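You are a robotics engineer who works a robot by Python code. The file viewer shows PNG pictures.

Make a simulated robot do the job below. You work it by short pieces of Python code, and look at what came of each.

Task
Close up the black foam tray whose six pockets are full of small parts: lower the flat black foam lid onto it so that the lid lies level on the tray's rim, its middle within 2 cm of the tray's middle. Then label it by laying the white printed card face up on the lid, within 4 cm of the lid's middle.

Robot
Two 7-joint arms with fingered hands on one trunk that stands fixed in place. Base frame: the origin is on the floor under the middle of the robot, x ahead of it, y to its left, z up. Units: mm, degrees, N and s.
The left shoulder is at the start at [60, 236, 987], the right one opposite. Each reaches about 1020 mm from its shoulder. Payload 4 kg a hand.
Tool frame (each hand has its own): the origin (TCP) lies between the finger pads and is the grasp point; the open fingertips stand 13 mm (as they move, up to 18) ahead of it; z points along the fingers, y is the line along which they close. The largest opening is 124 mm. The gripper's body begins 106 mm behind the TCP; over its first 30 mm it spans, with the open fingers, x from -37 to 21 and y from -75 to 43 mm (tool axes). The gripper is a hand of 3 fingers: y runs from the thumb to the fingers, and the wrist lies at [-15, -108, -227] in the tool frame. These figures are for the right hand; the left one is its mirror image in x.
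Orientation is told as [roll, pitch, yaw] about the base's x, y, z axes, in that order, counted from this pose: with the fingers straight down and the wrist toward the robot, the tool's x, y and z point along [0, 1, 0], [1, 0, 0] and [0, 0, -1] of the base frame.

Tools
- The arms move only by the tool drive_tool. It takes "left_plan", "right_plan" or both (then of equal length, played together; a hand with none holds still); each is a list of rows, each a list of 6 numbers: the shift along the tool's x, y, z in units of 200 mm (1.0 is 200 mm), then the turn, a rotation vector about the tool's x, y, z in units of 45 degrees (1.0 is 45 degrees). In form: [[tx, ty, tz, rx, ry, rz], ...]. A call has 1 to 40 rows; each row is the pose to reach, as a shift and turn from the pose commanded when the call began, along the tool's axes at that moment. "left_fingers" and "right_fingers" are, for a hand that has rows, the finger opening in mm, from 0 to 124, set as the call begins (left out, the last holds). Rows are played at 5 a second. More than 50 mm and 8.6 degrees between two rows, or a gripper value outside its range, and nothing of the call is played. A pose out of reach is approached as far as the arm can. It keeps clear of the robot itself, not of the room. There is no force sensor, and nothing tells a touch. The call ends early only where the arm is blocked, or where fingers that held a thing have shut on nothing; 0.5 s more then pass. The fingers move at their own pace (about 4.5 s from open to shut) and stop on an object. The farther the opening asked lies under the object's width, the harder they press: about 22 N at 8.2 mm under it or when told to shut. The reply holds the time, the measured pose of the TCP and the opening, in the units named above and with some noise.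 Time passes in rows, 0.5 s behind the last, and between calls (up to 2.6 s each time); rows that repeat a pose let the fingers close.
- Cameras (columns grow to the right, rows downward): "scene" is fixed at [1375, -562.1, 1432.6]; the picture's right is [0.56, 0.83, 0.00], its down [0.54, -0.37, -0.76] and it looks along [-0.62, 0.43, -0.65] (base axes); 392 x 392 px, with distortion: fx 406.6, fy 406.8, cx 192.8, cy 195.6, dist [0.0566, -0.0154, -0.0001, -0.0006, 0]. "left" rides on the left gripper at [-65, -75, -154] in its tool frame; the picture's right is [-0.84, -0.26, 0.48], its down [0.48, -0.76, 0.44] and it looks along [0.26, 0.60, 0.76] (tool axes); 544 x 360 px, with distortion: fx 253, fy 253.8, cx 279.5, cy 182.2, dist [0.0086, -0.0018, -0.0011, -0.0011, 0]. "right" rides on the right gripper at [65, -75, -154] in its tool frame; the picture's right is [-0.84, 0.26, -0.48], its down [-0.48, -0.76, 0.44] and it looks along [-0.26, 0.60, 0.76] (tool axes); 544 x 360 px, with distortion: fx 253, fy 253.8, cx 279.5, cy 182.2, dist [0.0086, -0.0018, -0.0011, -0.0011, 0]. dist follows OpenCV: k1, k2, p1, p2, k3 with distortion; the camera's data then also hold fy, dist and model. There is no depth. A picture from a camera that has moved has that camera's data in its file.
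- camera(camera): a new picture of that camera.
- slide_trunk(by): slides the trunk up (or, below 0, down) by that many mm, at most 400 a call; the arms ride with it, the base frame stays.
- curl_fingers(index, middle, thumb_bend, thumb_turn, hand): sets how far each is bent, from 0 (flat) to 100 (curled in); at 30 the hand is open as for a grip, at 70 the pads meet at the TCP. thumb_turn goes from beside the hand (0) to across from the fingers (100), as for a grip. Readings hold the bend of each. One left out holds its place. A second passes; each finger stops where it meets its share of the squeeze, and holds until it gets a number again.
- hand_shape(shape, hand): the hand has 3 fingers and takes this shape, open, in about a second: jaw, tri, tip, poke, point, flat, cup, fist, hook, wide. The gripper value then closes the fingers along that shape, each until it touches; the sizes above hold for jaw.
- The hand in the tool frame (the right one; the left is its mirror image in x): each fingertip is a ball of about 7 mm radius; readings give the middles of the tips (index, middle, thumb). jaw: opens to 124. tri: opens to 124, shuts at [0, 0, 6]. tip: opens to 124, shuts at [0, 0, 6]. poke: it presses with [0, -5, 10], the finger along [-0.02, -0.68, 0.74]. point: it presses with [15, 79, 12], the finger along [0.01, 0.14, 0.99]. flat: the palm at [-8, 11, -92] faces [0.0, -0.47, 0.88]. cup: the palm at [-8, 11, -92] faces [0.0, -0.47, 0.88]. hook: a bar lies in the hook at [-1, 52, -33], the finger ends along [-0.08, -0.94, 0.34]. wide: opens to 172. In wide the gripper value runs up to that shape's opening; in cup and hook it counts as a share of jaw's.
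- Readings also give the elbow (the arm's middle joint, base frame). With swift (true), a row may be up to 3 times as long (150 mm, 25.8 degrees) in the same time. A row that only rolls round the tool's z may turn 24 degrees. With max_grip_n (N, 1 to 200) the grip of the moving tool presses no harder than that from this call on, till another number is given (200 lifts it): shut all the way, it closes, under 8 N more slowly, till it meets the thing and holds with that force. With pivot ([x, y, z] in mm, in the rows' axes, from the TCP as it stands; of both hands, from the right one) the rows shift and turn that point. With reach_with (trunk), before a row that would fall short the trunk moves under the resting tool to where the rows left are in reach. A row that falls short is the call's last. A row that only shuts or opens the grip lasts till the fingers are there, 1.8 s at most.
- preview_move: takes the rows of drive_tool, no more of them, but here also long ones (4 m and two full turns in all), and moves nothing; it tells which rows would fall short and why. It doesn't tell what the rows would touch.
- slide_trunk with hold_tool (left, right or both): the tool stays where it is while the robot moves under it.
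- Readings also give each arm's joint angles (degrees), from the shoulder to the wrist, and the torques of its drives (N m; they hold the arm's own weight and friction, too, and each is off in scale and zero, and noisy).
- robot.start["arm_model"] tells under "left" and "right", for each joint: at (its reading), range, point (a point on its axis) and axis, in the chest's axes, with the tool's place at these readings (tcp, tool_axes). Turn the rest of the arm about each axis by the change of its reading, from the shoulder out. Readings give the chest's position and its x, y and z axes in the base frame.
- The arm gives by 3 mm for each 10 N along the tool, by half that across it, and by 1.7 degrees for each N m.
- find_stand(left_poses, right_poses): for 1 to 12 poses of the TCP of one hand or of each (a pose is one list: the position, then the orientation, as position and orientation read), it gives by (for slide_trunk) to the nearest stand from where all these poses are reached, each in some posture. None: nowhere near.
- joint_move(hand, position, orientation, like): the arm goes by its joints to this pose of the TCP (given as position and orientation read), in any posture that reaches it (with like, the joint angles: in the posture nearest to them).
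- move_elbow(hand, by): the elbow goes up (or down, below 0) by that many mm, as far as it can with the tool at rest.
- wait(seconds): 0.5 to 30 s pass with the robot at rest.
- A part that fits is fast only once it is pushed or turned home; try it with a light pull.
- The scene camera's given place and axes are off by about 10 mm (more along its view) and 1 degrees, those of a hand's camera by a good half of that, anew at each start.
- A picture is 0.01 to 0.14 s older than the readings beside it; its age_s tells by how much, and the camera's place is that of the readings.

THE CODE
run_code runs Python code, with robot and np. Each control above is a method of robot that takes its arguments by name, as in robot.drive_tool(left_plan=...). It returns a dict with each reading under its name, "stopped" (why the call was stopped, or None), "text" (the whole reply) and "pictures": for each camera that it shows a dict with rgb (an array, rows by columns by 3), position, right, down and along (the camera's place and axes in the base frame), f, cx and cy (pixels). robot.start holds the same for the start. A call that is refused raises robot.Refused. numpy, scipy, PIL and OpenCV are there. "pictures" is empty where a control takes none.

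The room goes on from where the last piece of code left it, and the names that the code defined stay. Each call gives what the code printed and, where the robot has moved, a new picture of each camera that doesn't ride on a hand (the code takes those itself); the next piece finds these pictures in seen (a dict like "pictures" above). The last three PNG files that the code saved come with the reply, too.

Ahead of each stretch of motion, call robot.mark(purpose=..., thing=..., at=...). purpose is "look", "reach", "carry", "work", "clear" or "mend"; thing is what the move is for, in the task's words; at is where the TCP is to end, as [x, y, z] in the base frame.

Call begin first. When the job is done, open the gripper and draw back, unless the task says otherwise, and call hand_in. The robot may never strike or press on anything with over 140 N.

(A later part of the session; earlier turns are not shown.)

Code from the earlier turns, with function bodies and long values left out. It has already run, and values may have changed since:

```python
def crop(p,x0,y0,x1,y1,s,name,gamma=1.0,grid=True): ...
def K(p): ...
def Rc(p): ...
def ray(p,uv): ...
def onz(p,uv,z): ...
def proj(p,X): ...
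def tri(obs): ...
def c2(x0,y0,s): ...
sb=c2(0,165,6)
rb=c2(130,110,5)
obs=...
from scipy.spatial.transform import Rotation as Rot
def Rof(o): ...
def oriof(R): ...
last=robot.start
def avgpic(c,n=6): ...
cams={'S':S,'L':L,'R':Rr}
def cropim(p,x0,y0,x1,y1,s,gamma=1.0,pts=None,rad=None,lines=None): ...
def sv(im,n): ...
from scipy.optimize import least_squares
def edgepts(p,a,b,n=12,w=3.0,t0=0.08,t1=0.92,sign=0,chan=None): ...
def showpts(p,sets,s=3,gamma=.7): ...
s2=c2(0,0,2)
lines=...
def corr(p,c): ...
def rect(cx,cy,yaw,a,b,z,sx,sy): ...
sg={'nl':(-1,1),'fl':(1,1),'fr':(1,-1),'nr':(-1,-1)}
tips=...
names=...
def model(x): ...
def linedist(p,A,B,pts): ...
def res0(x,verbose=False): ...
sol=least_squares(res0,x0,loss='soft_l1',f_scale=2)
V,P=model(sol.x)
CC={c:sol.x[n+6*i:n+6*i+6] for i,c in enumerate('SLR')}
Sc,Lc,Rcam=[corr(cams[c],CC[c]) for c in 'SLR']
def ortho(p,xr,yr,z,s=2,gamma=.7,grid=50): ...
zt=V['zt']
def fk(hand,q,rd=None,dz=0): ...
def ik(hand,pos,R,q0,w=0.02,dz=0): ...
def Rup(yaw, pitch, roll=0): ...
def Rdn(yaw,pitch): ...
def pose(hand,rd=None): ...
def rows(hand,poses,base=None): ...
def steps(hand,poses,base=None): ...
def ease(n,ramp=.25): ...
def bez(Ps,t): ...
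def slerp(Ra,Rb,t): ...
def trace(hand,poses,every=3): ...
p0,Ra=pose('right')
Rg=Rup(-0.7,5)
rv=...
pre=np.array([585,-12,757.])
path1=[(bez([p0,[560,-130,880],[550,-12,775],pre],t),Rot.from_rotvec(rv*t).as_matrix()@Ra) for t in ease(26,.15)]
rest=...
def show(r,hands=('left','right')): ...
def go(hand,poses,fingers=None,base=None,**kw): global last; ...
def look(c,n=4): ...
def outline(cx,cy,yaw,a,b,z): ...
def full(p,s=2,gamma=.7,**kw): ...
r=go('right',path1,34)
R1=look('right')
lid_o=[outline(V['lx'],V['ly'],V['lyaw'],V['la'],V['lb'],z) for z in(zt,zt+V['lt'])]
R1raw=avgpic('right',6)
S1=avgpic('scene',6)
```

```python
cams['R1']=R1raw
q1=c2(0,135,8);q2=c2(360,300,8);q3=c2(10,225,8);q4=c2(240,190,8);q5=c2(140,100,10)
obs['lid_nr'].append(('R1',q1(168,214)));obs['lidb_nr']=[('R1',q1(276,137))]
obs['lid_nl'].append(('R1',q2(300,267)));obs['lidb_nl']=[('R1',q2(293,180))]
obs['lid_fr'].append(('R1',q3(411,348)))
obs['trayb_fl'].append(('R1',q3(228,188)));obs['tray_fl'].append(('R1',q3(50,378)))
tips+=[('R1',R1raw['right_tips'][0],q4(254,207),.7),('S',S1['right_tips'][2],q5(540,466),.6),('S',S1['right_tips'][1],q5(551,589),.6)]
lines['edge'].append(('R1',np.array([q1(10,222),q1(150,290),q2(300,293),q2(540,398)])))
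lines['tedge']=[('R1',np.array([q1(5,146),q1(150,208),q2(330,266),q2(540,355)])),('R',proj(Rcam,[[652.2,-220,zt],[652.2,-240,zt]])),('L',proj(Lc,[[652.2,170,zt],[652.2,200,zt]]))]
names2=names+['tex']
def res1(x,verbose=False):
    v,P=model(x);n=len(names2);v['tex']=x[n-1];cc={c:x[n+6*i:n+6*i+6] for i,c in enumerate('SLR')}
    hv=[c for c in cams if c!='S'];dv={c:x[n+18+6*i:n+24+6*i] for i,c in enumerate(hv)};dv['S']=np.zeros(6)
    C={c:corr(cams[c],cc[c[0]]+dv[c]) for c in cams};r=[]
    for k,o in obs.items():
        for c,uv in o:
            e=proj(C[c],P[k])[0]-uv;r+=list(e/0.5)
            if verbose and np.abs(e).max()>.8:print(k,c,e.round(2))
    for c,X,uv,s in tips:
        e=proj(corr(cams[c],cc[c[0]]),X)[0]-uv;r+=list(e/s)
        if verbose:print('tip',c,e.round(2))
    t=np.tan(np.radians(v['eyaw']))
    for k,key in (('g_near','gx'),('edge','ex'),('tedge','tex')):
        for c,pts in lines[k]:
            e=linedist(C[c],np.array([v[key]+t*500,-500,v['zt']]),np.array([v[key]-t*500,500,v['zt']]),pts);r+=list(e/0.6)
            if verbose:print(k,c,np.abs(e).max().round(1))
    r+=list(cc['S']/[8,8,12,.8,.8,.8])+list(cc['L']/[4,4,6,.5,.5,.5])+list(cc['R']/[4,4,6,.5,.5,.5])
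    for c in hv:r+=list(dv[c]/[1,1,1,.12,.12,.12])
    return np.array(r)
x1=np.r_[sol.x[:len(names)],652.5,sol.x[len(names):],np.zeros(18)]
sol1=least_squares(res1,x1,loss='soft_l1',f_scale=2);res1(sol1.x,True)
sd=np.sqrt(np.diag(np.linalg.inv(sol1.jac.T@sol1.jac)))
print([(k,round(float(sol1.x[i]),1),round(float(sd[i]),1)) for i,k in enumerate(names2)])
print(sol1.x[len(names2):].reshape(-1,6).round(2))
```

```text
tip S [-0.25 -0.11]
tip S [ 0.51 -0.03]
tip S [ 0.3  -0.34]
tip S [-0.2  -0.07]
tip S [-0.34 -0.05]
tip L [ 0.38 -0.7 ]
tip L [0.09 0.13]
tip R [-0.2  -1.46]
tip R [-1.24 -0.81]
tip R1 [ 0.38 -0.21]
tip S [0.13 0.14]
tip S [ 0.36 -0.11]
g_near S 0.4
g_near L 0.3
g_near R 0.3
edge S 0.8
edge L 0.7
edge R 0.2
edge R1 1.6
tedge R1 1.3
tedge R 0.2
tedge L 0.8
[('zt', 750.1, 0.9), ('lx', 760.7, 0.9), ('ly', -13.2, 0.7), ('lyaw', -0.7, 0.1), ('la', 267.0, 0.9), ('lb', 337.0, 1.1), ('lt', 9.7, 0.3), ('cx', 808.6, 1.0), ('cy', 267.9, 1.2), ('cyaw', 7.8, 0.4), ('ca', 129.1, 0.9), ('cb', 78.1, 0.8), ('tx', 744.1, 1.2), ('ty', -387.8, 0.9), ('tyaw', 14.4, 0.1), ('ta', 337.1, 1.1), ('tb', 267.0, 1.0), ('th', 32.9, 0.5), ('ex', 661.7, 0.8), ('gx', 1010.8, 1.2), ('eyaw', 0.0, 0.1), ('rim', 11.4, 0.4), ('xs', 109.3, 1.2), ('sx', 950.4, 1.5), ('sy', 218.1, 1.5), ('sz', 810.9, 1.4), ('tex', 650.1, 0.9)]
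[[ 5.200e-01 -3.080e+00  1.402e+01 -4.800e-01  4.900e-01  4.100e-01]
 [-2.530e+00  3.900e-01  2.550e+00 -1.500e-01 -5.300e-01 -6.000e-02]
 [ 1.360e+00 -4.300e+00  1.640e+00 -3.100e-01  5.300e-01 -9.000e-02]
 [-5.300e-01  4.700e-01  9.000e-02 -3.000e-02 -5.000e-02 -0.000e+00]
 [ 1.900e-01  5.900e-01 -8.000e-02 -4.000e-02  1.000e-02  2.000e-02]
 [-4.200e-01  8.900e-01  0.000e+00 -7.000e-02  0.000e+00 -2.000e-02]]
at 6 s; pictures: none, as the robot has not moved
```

```python
V,P=model(sol1.x);n=len(names2);CC={c:sol1.x[n+6*i:n+6*i+6] for i,c in enumerate('SLR')};zt=V['zt']
g=np.array([635.7,-11.7,755.3])
p0,Ra=pose('right')
path=[(bez([p0,g],t),slerp(Ra,Rg,t)) for t in ease(5,.3)]
robot.mark(purpose='reach',thing='flat black foam lid',at=g.tolist())
r=go('right',path,24)
r=robot.drive_tool(right_plan=[[0]*6],right_fingers=0);last=r;show(r,['right'])
R2=look('right');S2=look('scene')
lid_o=[outline(V['lx'],V['ly'],V['lyaw'],V['la'],V['lb'],z) for z in(zt,zt+V['lt'])]
sv(full(R2,2,lines=lid_o,pts=R2['right_tips'],rad=7),'a.png')
sv(cropim(S2,130,100,330,260,5,.7,lines=lid_o[1:]),'b.png')
```

```text
t 7.8 stopped: None chest [3.0, 0.7, 986.7]
right {'position': [634.6, -11.3, 755.0], 'orientation': [4.5, 84.8, -176.3], 'opening': 24.4, 'shape': 'jaw', 'bend': [62.0, 63.0, 62.0, 100.0], 'fingertips': [[9.2, 19.1, 3.6], [-8.3, 18.4, 5.0], [0.5, -20.5, 8.5]], 'joint angles': [-61.0, 65.4, -35.8, 121.8, -147.5, 28.2, 10.3], 'joint torques': [-5.14, -19.25, -3.96, -3.43, -0.12, 0.76, -0.02], 'elbow': [263.8, 13.2, 1221.2]}
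  tips [[636.3, -20.7, 735.7], [638.0, -3.2, 736.2], [644.9, -11.8, 774.7]]
  err [-1.1  0.4 -0.3] [-0.4  0.2 -0.1]
t 9.6 stopped: None chest [3.1, 0.7, 986.7]
right {'position': [634.8, -11.2, 754.8], 'orientation': [3.7, 84.7, -176.9], 'opening': 7.7, 'shape': 'jaw', 'bend': [69.0, 69.0, 65.0, 100.0], 'fingertips': [[8.3, 7.7, 5.5], [-8.6, 8.9, 5.8], [-0.7, -13.1, 8.5]], 'joint angles': [-61.0, 65.4, -35.8, 121.8, -147.6, 28.1, 10.3], 'joint torques': [-5.72, -20.44, -3.91, -3.36, 0.0, 0.97, -0.02], 'elbow': [263.8, 13.2, 1221.2]}
  tips [[639.5, -19.6, 746.7], [639.8, -2.7, 745.4], [644.5, -10.5, 767.1]]
at 10 s; pictures: scene, a.png, b.png
```

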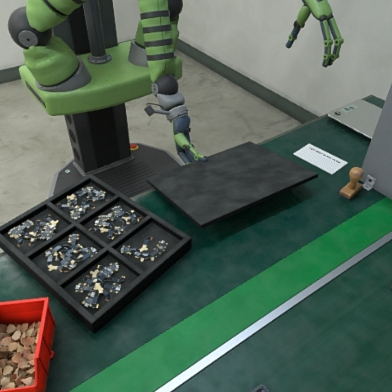

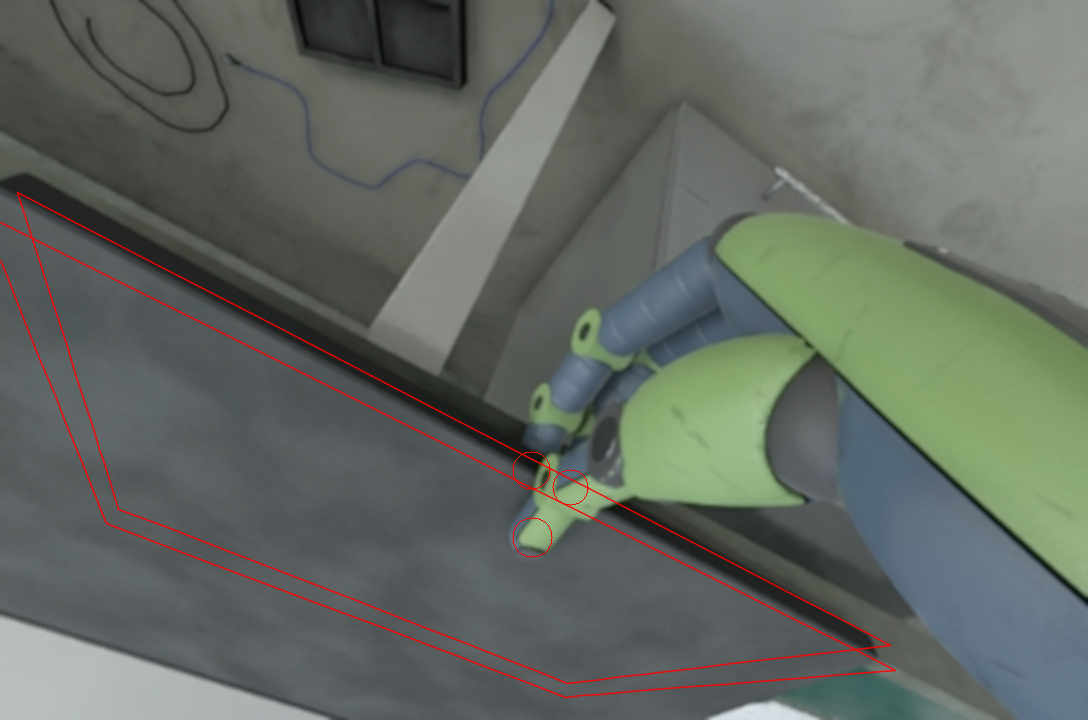

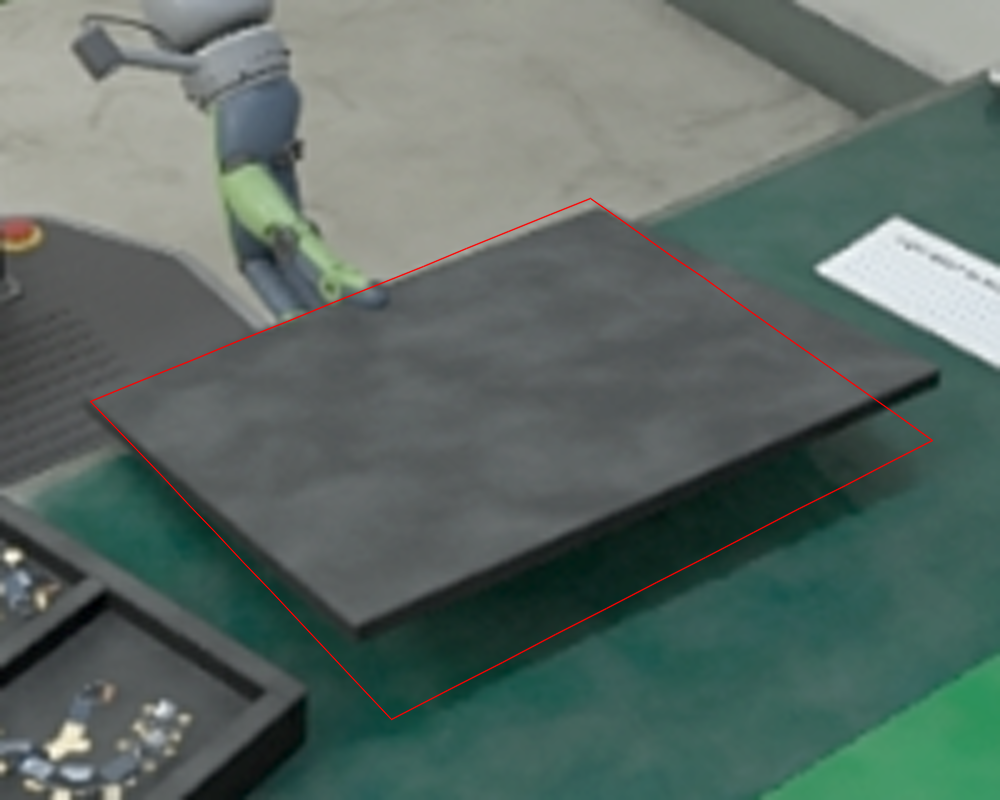

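```python
LA,LB,LT=V['la'],V['lb'],10.0
def lidpts(c,Rl):
    d={}
    for k,s in sg.items():
        d[k]=c+Rl@np.array([s[0]*LA/2,s[1]*LB/2,LT/2]);d['b'+k]=c+Rl@np.array([s[0]*LA/2,s[1]*LB/2,-LT/2])
    return d
def fitlid(ptobs,lnobs,c0,e0,pf=lidpts):
    def f(x):
        d=pf(x[:3],Rot.from_euler('xyz',x[3:],degrees=True).as_matrix());r=[]
        for p,k,uv in ptobs:r+=list(proj(p,d[k])[0]-uv)
        for p,a,b,pts in lnobs:r+=list(linedist(p,d[a],d[b],pts)*.6)
        return np.array(r)
    s=least_squares(f,np.r_[c0,e0],loss='soft_l1');print('fit',s.x.round(1),'rms',np.sqrt(np.mean(s.fun**2)).round(2),'max',np.abs(s.fun).max().round(1))
    return s.x[:3],Rot.from_euler('xyz',s.x[3:],degrees=True).as_matrix()
def lidlines(c,Rl,pf=lidpts,pre=('','b')):
    d=pf(c,Rl);o=['nl','fl','fr','nr','nl']
    return [np.vstack([np.linspace(d[q+a],d[q+b],12) for a,b in zip(o[:-1],o[1:])]) for q in pre]
w=c2(130,100,5)
po=[(S2,'nl',w(600,208)),(S2,'fl',w(939,370)),(S2,'fr',w(358,627)),(S2,'nr',w(86,401)),(R2,'bnr',s2(24,171)),(R2,'nl',s2(877,656))]
lo=[(R2,'nl','nr',edgepts(R2,s2(2,186),s2(520,462),12)),(R2,'nl','nr',edgepts(R2,s2(630,523),s2(877,656),8)),(R2,'fl','fr',edgepts(R2,s2(2,614),s2(320,716),8))]
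c,Rl=fitlid(po,lo,[760,-13,775],[0,-10,0])
p,R=pose('right');c_t=R.T@(c-p);Rl_t=R.T@Rl
print('lid in tool',c_t,'tips in lid frame',((R2['right_tips']-c)@Rl+[LA/2,0,0]).round(1))
sv(full(R2,2,lines=lidlines(c,Rl),pts=R2['right_tips'],rad=7),'a.png')
sv(cropim(R2,220,170,340,290,8,.6),'b.png')
sv(cropim(S2,165,125,225,185,14,.6),'c.png')
```

```text
fit [ 7.58e+02 -1.91e+01  7.81e+02 -1.00e-01 -1.34e+01 -3.00e+00] rms 0.66 max 2.5
lid in tool [  6.79571938 -37.40743748 120.29518759] tips in lid frame [[10.5 -6.7 -6. ]
 [ 9.7 10.2 -7.1]
 [19.6  2.6 12.8]]
at 10 s; pictures: a.png, b.png, c.png
```

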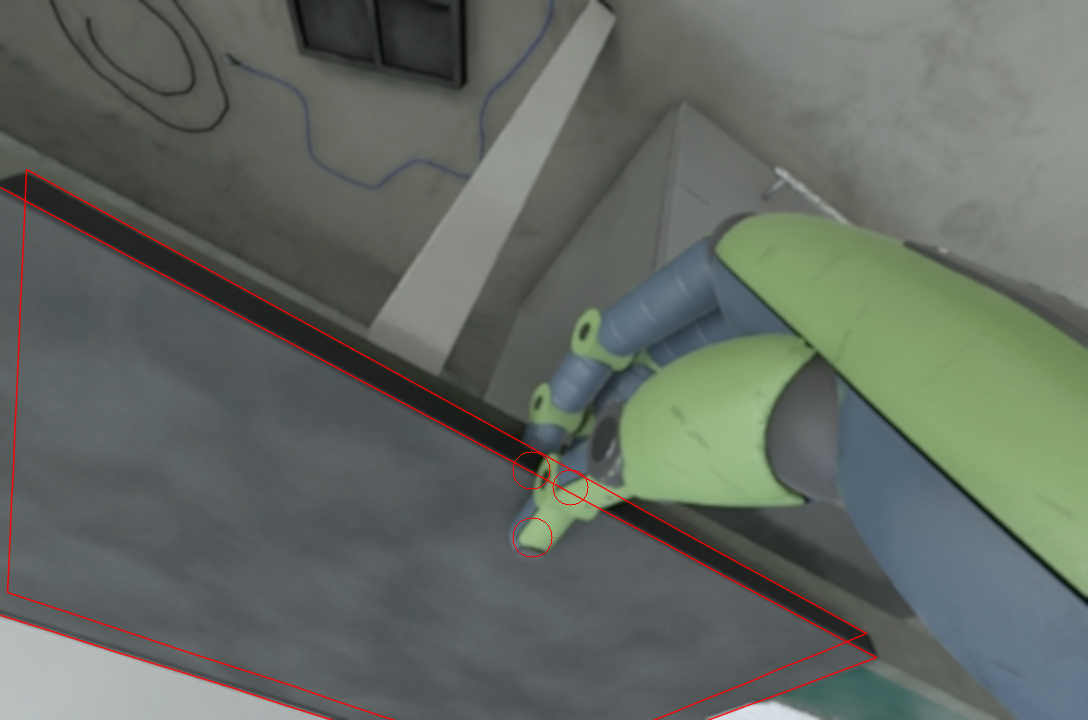

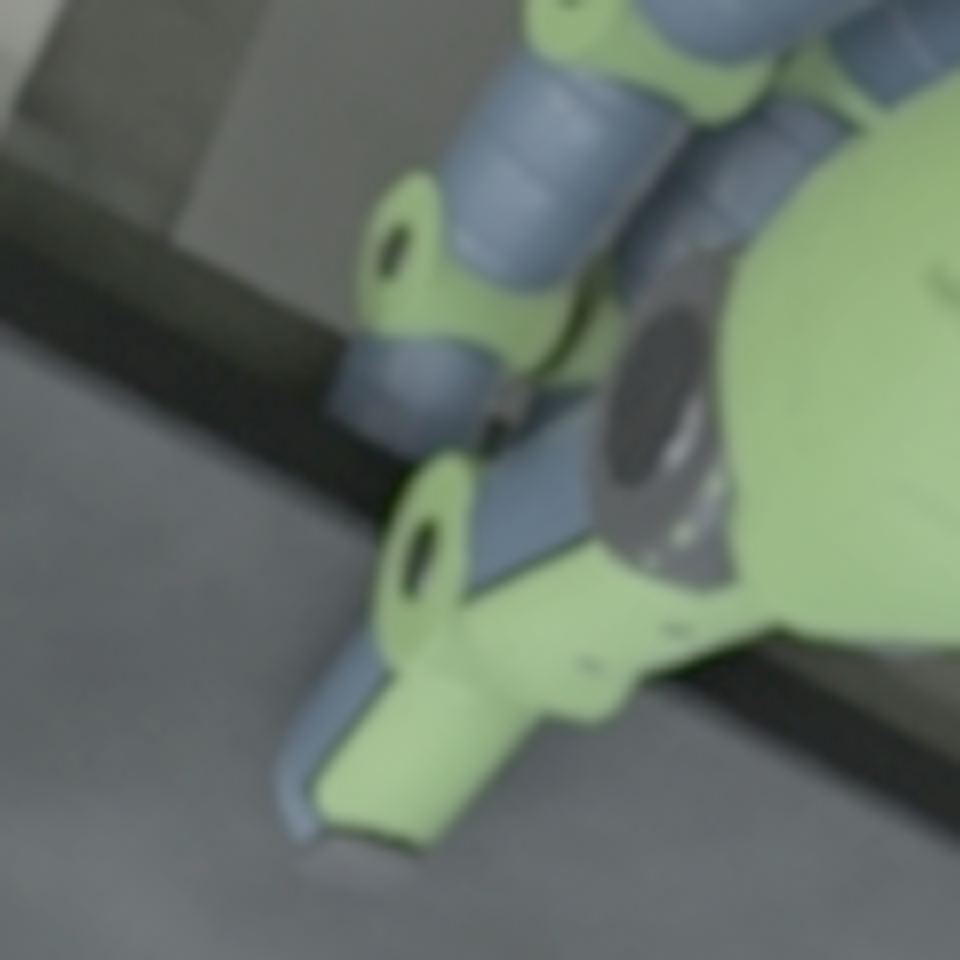

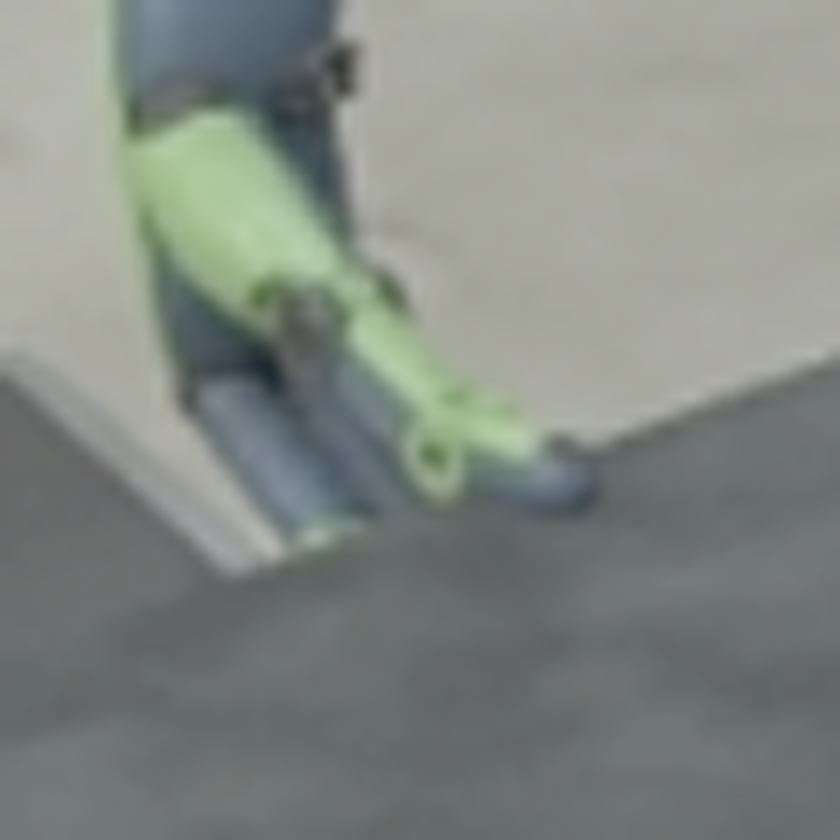

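```python
robot.mark(purpose='carry',thing='flat black foam lid',at=[708,-247,790])
p0,Ra=pose('right')
path=[(bez([p0,p0+[0,0,50],[643,-25,840]],t),slerp(Ra,Rup(-3,13),t*t)) for t in ease(6,.3)]
print(steps('right',path))
r=go('right',path)
R3=look('right');S3=look('scene')
p,R=pose('right');c=p+R@c_t;Rl=R@Rl_t
sv(full(R3,2,lines=lidlines(c,Rl),pts=R3['right_tips'],rad=7),'a.png')
sv(cropim(S3,120,80,340,260,5,.7,lines=lidlines(c,Rl)[:1]),'b.png')
```

```text
(np.float64(21.2), np.float64(2.7), 6)
t 11.3 stopped: None chest [3.0, 0.7, 986.8]
right {'position': [642.4, -24.5, 841.0], 'orientation': [-0.9, 76.8, 176.0], 'opening': 7.7, 'shape': 'jaw', 'bend': [69.0, 69.0, 65.0, 100.0], 'fingertips': [[8.3, 7.7, 5.5], [-8.6, 8.9, 5.8], [-0.7, -13.1, 8.5]], 'joint angles': [-69.4, 55.4, -48.0, 120.2, -140.4, 5.1, -0.3], 'joint torques': [-5.88, -16.95, -4.77, -5.24, -0.03, 1.07, 0.03], 'elbow': [206.3, -12.3, 1282.1]}
  tips [[645.5, -33.0, 832.2], [646.5, -16.1, 831.0], [653.7, -24.5, 851.8]]
  err [-0.6  0.5  1. ] [ 0.2  0.2 -0.1]
at 11 s; pictures: scene, a.png, b.png
```

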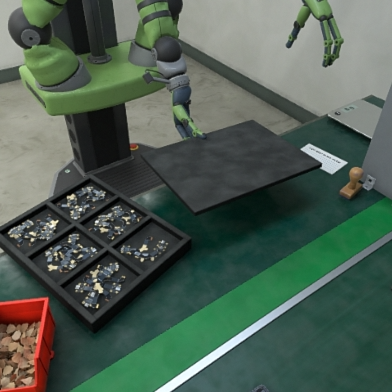

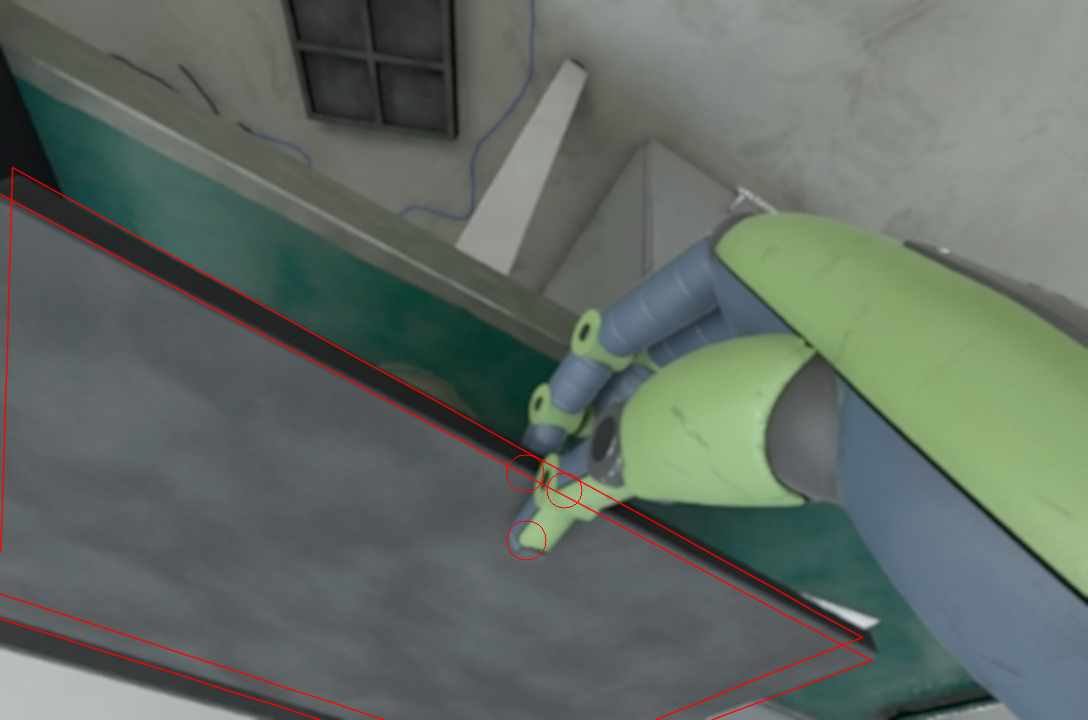

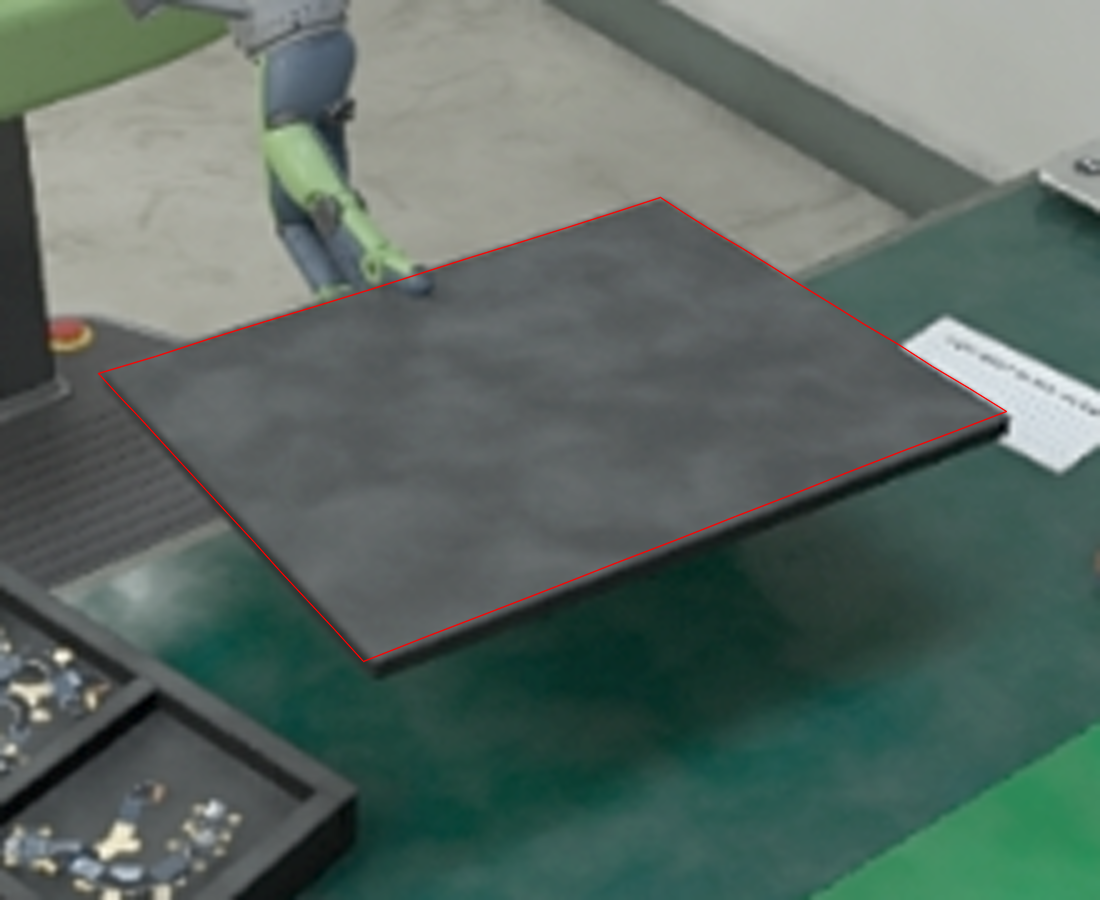

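```python
np.set_printoptions(suppress=True,linewidth=150)
for i in range(3):
    q=robot.camera(camera='right')['pictures']['right'];print(q['position'],q['along'])
R3raw=avgpic('right',6)
for nm,q in(('R',cams['R']),('R1',R1raw),('R3',R3raw)):
    print(nm,(q['right_R'].T@(q['position']-q['right_pos'])).round(1),(q['right_R'].T@Rc(q)).T.round(3).tolist())
for nm,q in(('R2',R2),('R3',R3)):
    print(nm,(q['right_R'].T@(q['position']-q['right_pos'])).round(1),(q['right_R'].T@Rc(q)).T.round(3).tolist())
w=c2(120,80,5)
po=[(S3,'nl',w(662,194)),(S3,'fl',w(1008,414)),(S3,'fr',w(370,667)),(S3,'nr',w(103,370)),(R3,'nl',s2(877,656))]
lo=[(R3,'nl','nr',edgepts(R3,s2(2,194),s2(520,466),12)),(R3,'nl','nr',edgepts(R3,s2(630,523),s2(877,656),8)),(R3,'bnl','bnr',edgepts(R3,s2(70,198),s2(380,367),8,chan=[0,1,0]))]
c,Rl=fitlid(po,lo,c,[0,-5,-5])
sv(full(R3,2,lines=lidlines(c,Rl),pts=R3['right_tips'],rad=7),'a.png')
# finger joints: intersect hand-camera rays with the plane tool x=+17 (side of index)
p,R=pose('right')
for q,nm,uvs in((R2,'shut',[s2(540,404),s2(585,331)]),(corr(R1raw,CC['R']),'34',[s2(555,369),s2(600,303)])):
  for uv in uvs:
    o,d=ray(q,uv);o=q['right_R'].T@(o-q['right_pos']);d=q['right_R'].T@d
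    print(nm,[(o+d*(x-o[0])/d[0]).round(1) for x in(16,18,20,22)])
S1c=corr(S1,CC['S']);R1c=corr(R1raw,CC['R'])
for a,b in(((450,625),(555,369)),((378,592),(600,303)),((459,464),(535,502))):
    X,e=tri([(S1c,q5(*a)),(R1c,s2(*b))]);print((R1c['right_R'].T@(X-R1c['right_pos'])).round(1),e)
```

```text
[505.5 -81.8 947. ] [ 0.6171  0.2244 -0.7542]
[505.5 -81.8 947. ] [ 0.6171  0.2244 -0.7542]
[505.5 -81.8 947. ] [ 0.6171  0.2244 -0.7542]
R [  65.9  -75.6 -154.2] [[-0.837, 0.256, -0.483], [-0.483, -0.761, 0.433], [-0.257, 0.596, 0.761]]
R1 [  66.5  -75.1 -155.2] [[-0.838, 0.255, -0.483], [-0.483, -0.76, 0.435], [-0.256, 0.598, 0.76]]
R3 [  64.3  -72.9 -154.3] [[-0.837, 0.257, -0.483], [-0.484, -0.76, 0.434], [-0.255, 0.597, 0.76]]
R2 [  66.2  -70.  -155.3] [[-0.836, 0.252, -0.487], [-0.481, -0.763, 0.432], [-0.263, 0.596, 0.759]]
R3 [  64.8  -68.3 -155.6] [[-0.834, 0.253, -0.49], [-0.484, -0.762, 0.429], [-0.265, 0.595, 0.758]]
fit [766.9 -34.9 847.3  -0.3  -4.8  -5.1] rms 0.46 max 0.8
shut [array([16. , 29.3, -2.5]), array([18. , 25.4, -8.6]), array([ 20. ,  21.4, -14.7]), array([ 22. ,  17.5, -20.8])]
shut [array([ 16. ,  51.8, -24.9]), array([ 18. ,  47. , -30.1]), array([ 20. ,  42.1, -35.3]), array([ 22. ,  37.3, -40.5])]
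34 [array([16. , 44.3, -6.9]), array([ 18. ,  39.8, -12.8]), array([ 20. ,  35.3, -18.6]), array([ 22. ,  30.8, -24.5])]
34 [array([ 16. ,  62.2, -31.8]), array([ 18. ,  57. , -36.7]), array([ 20. ,  51.8, -41.6]), array([ 22. ,  46.6, -46.5])]
[ 16.4  40.3 -11.3] [1.3, 1.3]
[ 20.1  49.2 -43.6] [0.9, 0.9]
[ 11.1 -12.6 -17.3] [1.1, 1.1]
at 11 s; pictures: a.png
```

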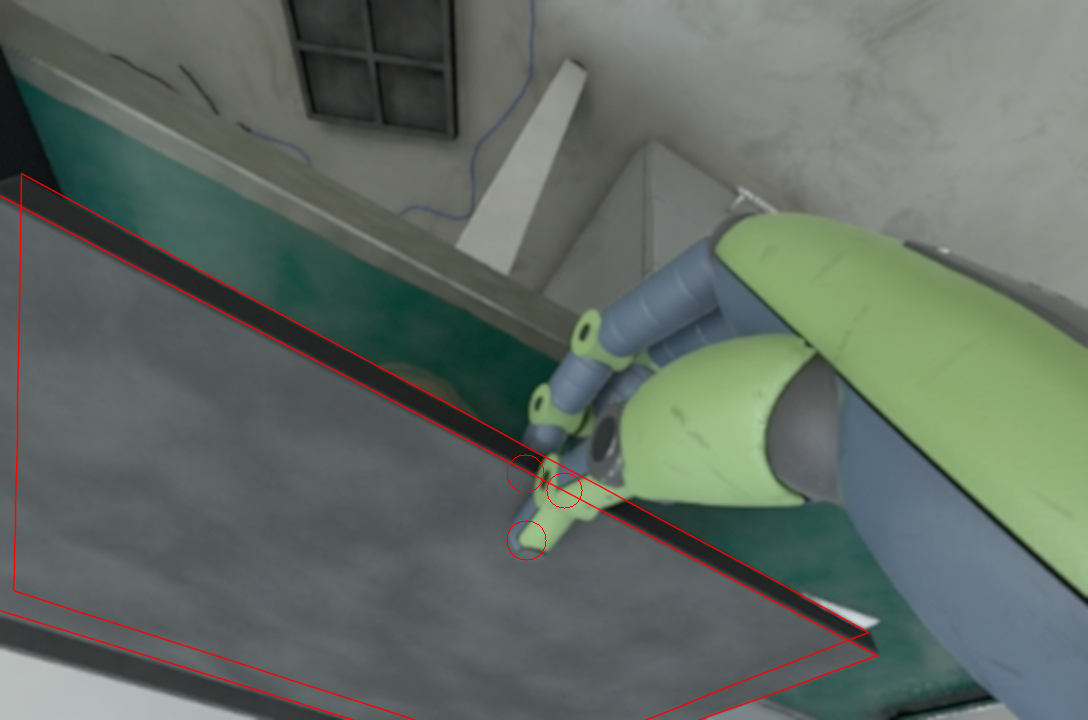

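```python
p,R=pose('right');c_t=R.T@(c-p);Rl_t=R.T@Rl
print('lid in tool',c_t.round(1),'tips in lid',((R3['right_tips']-c)@Rl+[LA/2,0,0]).round(1),'tcp in lid',((p-c)@Rl+[LA/2,0,0]).round(1))
tc=np.array([V['tx'],V['ty'],zt+V['th']]);lyaw=V['tyaw']-90
u=np.array([np.cos(np.radians(lyaw)),np.sin(np.radians(lyaw)),0]);vv=np.array([-u[1],u[0],0])
Rflat=Rot.from_euler('xyz',[0,0,lyaw],degrees=True).as_matrix()@Rl_t.T
pset=tc+[0,0,5]-21*u-Rflat@c_t
Rset=Rot.from_euler('xyz',[0,7,lyaw],degrees=True).as_matrix()@Rl_t.T
print(pset,Rot.from_matrix(Rset@Rup(0,0).T).as_euler('xyz',degrees=True))
hov=pset+[0,0,46]
path=[(bez([p,(p+hov)/2+[0,0,18],hov],t),slerp(R,Rset,t)) for t in ease(15,.25)]
print(steps('right',path));trace('right',path+[(pset,Rset)],2)
print(robot.preview_move(right_plan=rows('right',path+[(pset,Rset),(pset+25*u,Rset)]))['text'])
```

```text
lid in tool [  3.6 -34.6 120.1] tips in lid [[11.7 -8.7 -5. ]
 [11.   8.2 -6. ]
 [20.6  0.3 14. ]] tcp in lid [ 8.5 -0.7  4.1]
[ 707.0584238  -246.58458846  792.06685183] [  0.99867264  24.93081441 -73.31391708]
(np.float64(20.6), np.float64(6.3), 15)
0 [643. -27. 841.] [ -70.   56.  -49.  120. -140.    4.    0.] 0.0 [ 207.  -10. 1283.]
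2 [649. -48. 844.] [ -73.   60.  -55.  118. -136.   -2.    4.] 0.0 [ 198.   14. 1268.]
4 [660. -86. 847.] [ -75.   68.  -64.  113. -133.  -14.   14.] 0.0 [ 193.   51. 1233.]
6 [ 672. -126.  849.] [ -73.   75.  -71.  108. -133.  -26.   25.] 0.0 [ 209.   73. 1195.]
8 [ 683. -165.  848.] [ -69.   80.  -77.  101. -134.  -37.   37.] 0.0 [ 240.   76. 1163.]
10 [ 695. -205.  844.] [ -62.   84.  -81.   93. -136.  -47.   47.] 0.0 [ 281.   64. 1136.]
12 [ 704. -236.  840.] [ -56.   85.  -83.   85. -137.  -55.   56.] 0.0 [ 318.   43. 1117.]
14 [ 707. -247.  838.] [ -53.   86.  -84.   82. -137.  -58.   58.] 0.0 [ 330.   34. 1111.]
15 [ 707. -247.  792.] [ -52.   89.  -81.   83. -135.  -54.   59.] 0.0 [ 337.   36. 1088.]
every row is in reach
right fingertips at the last pose, as now bent (base frame): [[706.0, -276.0, 782.0], [723.0, -271.0, 783.0], [718.0, -284.0, 800.0]]
at 11 s; pictures: scene
```

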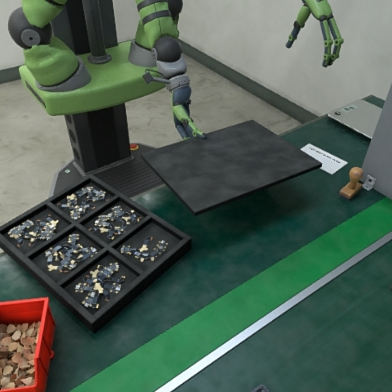

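```python
robot.mark(purpose='carry',thing='flat black foam lid',at=pset.round().tolist())
r=go('right',path)
R4=look('right');S4=look('scene');L4=look('left')
p,R=pose('right');c=p+R@c_t;Rl=R@Rl_t
tray_o=[outline(V['tx'],V['ty'],V['tyaw'],V['ta'],V['tb'],z) for z in(zt+V['th'],zt)]
sv(full(R4,2,.6,lines=lidlines(c,Rl)[:1]+tray_o),'a.png')
sv(cropim(S4,0,130,230,350,5,.6,lines=lidlines(c,Rl)[:1]+tray_o[:1]),'b.png')
sv(full(R4,2,.6),'c.png')
```

```text
t 14.7 stopped: None chest [1.5, 2.1, 984.6]
right {'position': [708.4, -248.1, 836.9], 'orientation': [-2.7, 65.2, 104.0], 'opening': 7.9, 'shape': 'jaw', 'bend': [69.0, 69.0, 65.0, 100.0], 'fingertips': [[8.3, 7.7, 5.5], [-7.6, 7.5, 5.2], [0.0, -14.0, 7.7]], 'joint angles': [-53.6, 87.3, -85.7, 82.7, -134.4, -58.1, 56.8], 'joint torques': [-8.05, -23.87, -10.06, -2.81, -0.55, 0.43, 0.01], 'elbow': [326.3, 37.4, 1102.4]}
  tips [[701.1, -252.1, 827.4], [716.3, -247.4, 828.1], [711.9, -260.5, 846.4]]
  err [ 1.3 -1.5 -1.2] [-0.1 -0.3  0.2]
at 15 s; pictures: scene, a.png, b.png, c.png
```

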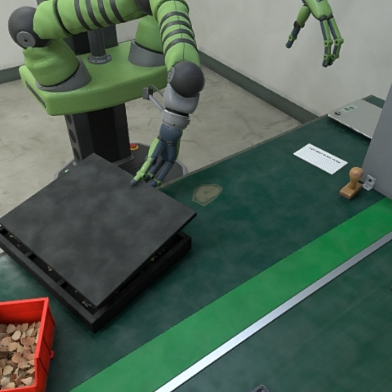

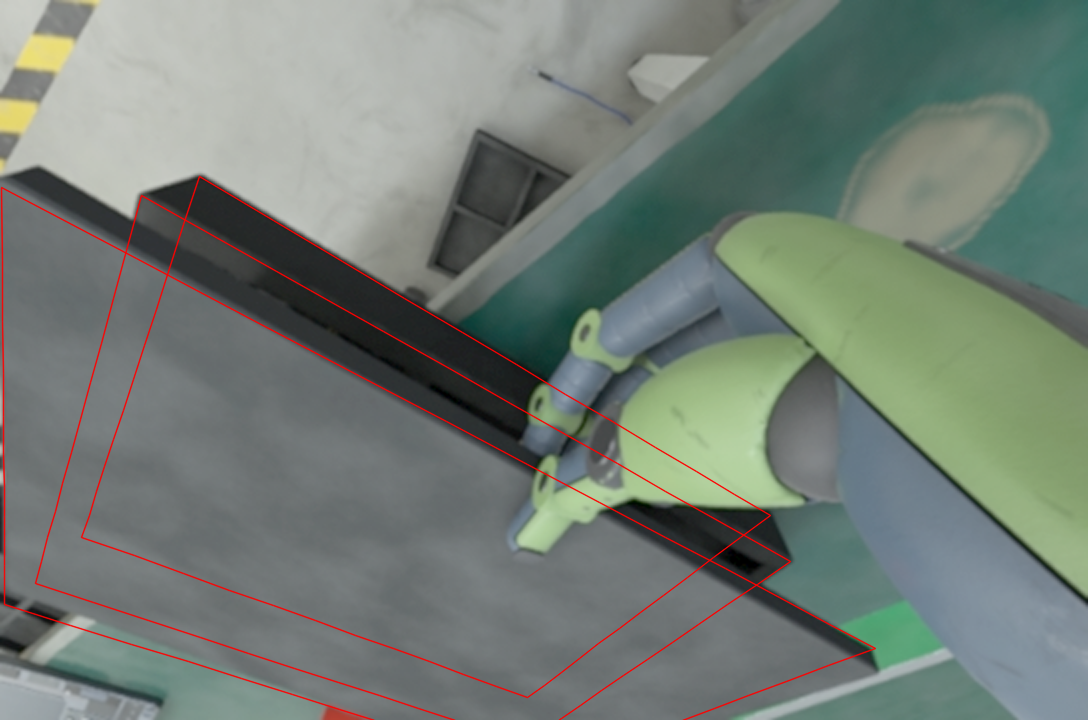

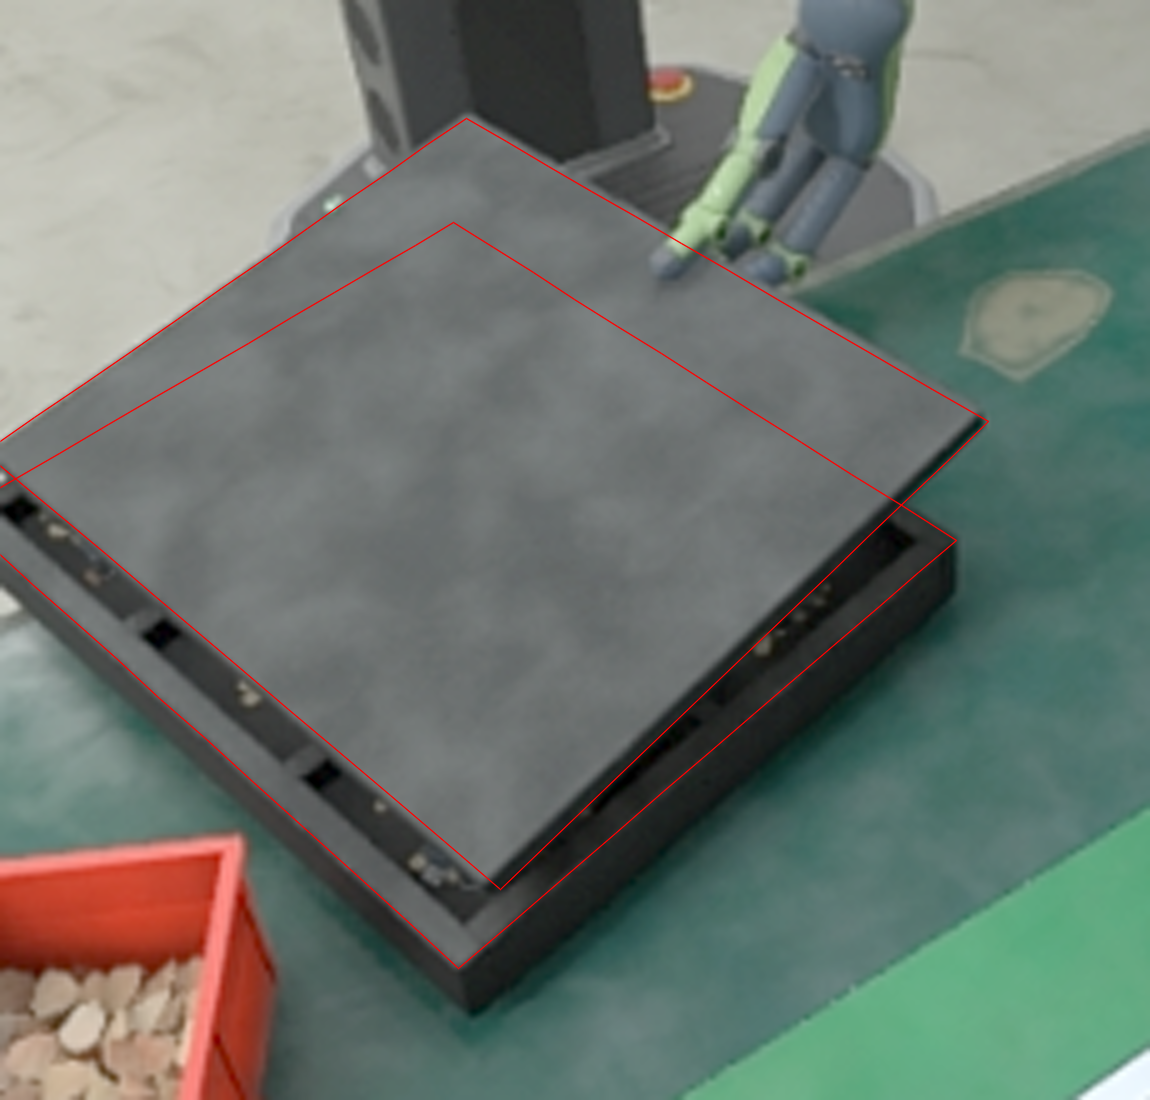

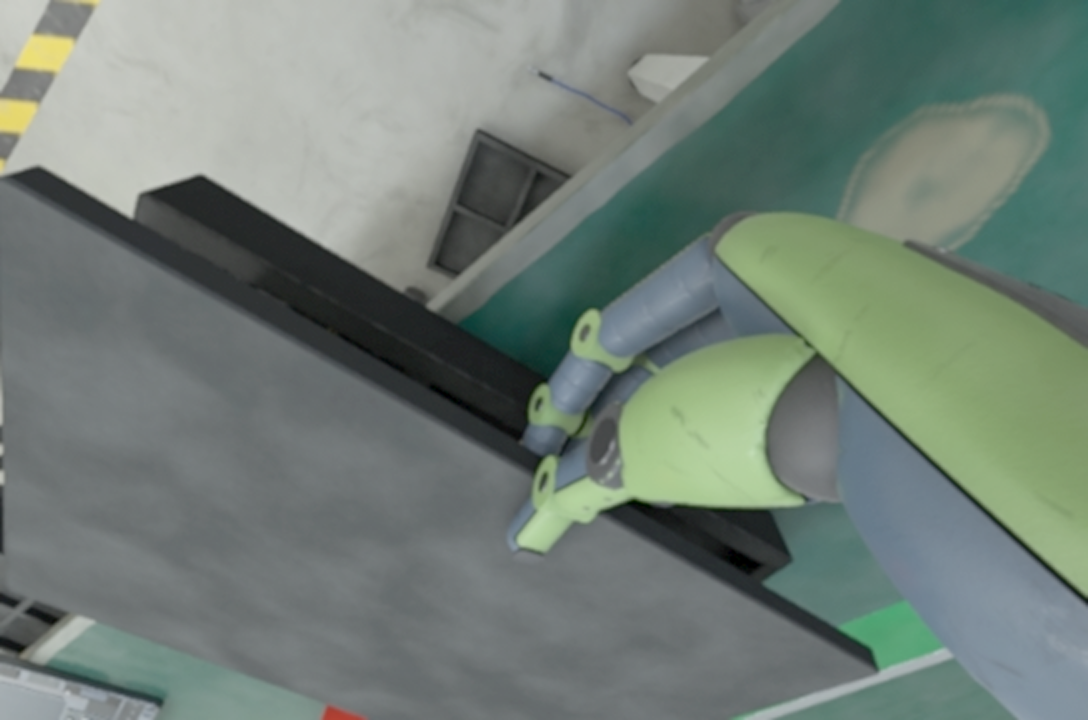

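```python
w=c2(0,130,5)
po=[(S4,'nl',w(984,410)),(S4,'fl',w(491,871)),(S4,'nr',w(468,113)),(R4,'nl',s2(877,670)),(R4,'bnr',s2(39,166))]
lo=[(R4,'nl','nr',edgepts(R4,s2(5,180),s2(520,466),12)),(R4,'nl','nr',edgepts(R4,s2(630,528),s2(877,670),8)),(R4,'fl','fr',edgepts(R4,s2(100,624),s2(370,717),8))]
c,Rl=fitlid(po,lo,c,[0,7,lyaw])
p,R=pose('right');c_t=R.T@(c-p);Rl_t=R.T@Rl
print('lid in tool',c_t.round(1),'tips in lid',((R4['right_tips']-c)@Rl+[LA/2,0,0]).round(1),'tcp in lid',((p-c)@Rl+[LA/2,0,0]).round(1))
print({k:v.round(1) for k,v in lidpts(c,Rl).items() if k[0]=='b'})
Rflat=Rot.from_euler('xyz',[0,0,lyaw],degrees=True).as_matrix()@Rl_t.T
pset=tc+[0,0,5]-21*u-Rflat@c_t
Rset2=Rot.from_euler('xyz',[0,7,lyaw],degrees=True).as_matrix()@Rl_t.T
print(pset,Rot.from_matrix(Rset2@Rup(0,0).T).as_euler('xyz',degrees=True))
def camtcp(h):
    q=robot.camera(camera=h)['pictures'][h];p,R=pose(h)
    return q['position']-R@np.array([65 if h=='right' else -65,-75,-154.])
print(camtcp('right'))
print('tip gap to tray wall',(-(pset+np.array(last['right_fingertips'])@Rset2.T-tc)@u-LA/2-7).round(1))
sv(full(R4,2,.6,lines=lidlines(c,Rl)),'a.png')
```

```text
fit [ 738.3 -368.3  819.7    1.8    7.9  -76. ] rms 0.5 max 2.2
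lid in tool [  5.7 -36.3 119.6] tips in lid [[11.8 -8.2 -8.7]
 [10.9  7.7 -8.7]
 [19.9  0.8 11.2]] tcp in lid [8.4 0.1 0.1]
{'bnl': array([ 869.8, -199.2,  838.2]), 'bfl': array([ 933.9, -455.9,  801.6]), 'bfr': array([ 606.7, -536. ,  791.3]), 'bnr': array([ 542.7, -279.4,  827.9])}
[ 707.74370069 -246.29773351  788.04231751] [ -0.7216497   23.97276938 -73.17892827]
[ 707.33767195 -247.01067601  838.47710605]
tip gap to tray wall [ 3.3  4.2 -7.1]
at 15 s; pictures: a.png
```

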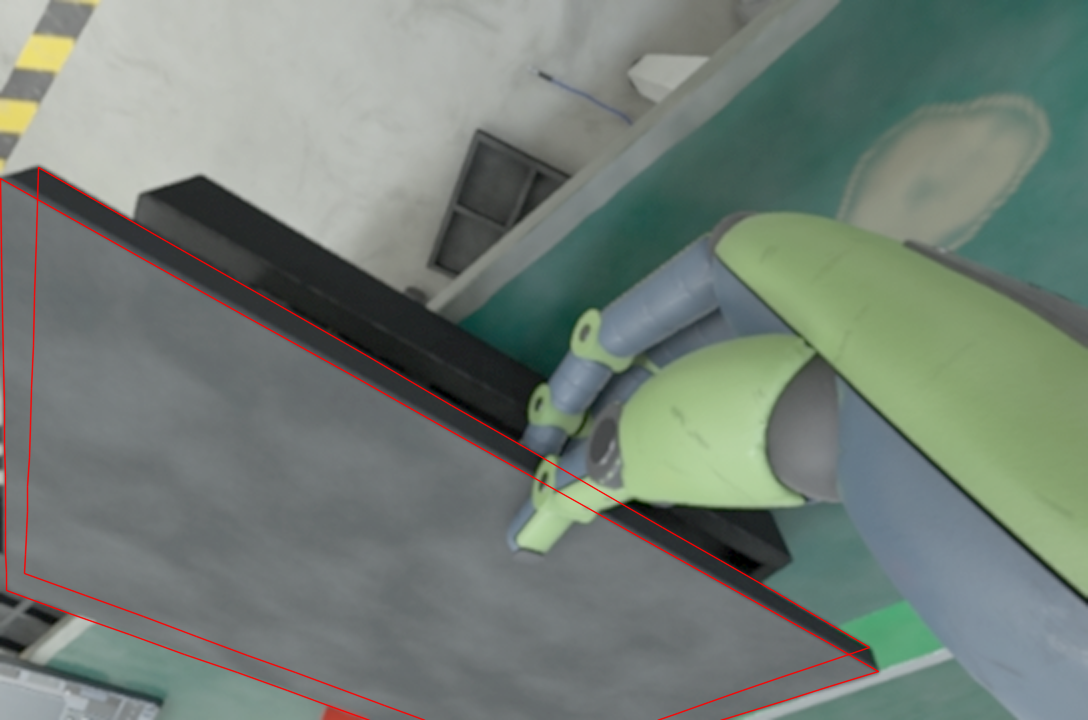

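```python
Rs=Rup(-73.2,25,-0.7);ps=np.array([707.1,-246.0,791.0])
path=[(bez([hov,ps],t),slerp(Rset,Rs,min(1,t*3))) for t in ease(8,.3)]
r=go('right',path,base=(hov,Rset))
cmd={'right':(ps,Rs)}
R5=look('right');S5=look('scene')
print(camtcp('right'))
cl=tc+[0,0,5]-20.5*u;Rl0=Rot.from_euler('z',lyaw,degrees=True).as_matrix()
sv(full(R5,2,.6,lines=lidlines(cl,Rl0)[:1]+tray_o[1:]),'a.png')
sv(cropim(S5,0,130,230,350,5,.6,lines=lidlines(cl,Rl0)[:1]),'b.png')
```

```text
t 16.7 stopped: None chest [1.4, 2.3, 984.7]
right {'position': [707.5, -248.1, 790.0], 'orientation': [1.0, 65.7, 107.7], 'opening': 8.6, 'shape': 'jaw', 'bend': [69.0, 69.0, 64.0, 100.0], 'fingertips': [[7.7, 7.3, 5.7], [-7.6, 7.5, 5.2], [0.0, -14.0, 7.7]], 'joint angles': [-52.0, 90.8, -83.4, 82.3, -133.1, -55.7, 57.2], 'joint torques': [-7.56, -23.15, -9.51, -1.71, -0.17, 0.23, 0.06], 'elbow': [334.7, 39.7, 1076.2]}
  tips [[700.7, -252.4, 781.1], [715.2, -247.5, 781.0], [711.3, -260.3, 799.6]]
  err [ 0.4 -2.1 -1. ] [-0.6 -0.4 -0.3]
[ 706.85031423 -247.63190865  791.11437054]
at 17 s; pictures: scene, a.png, b.png
```

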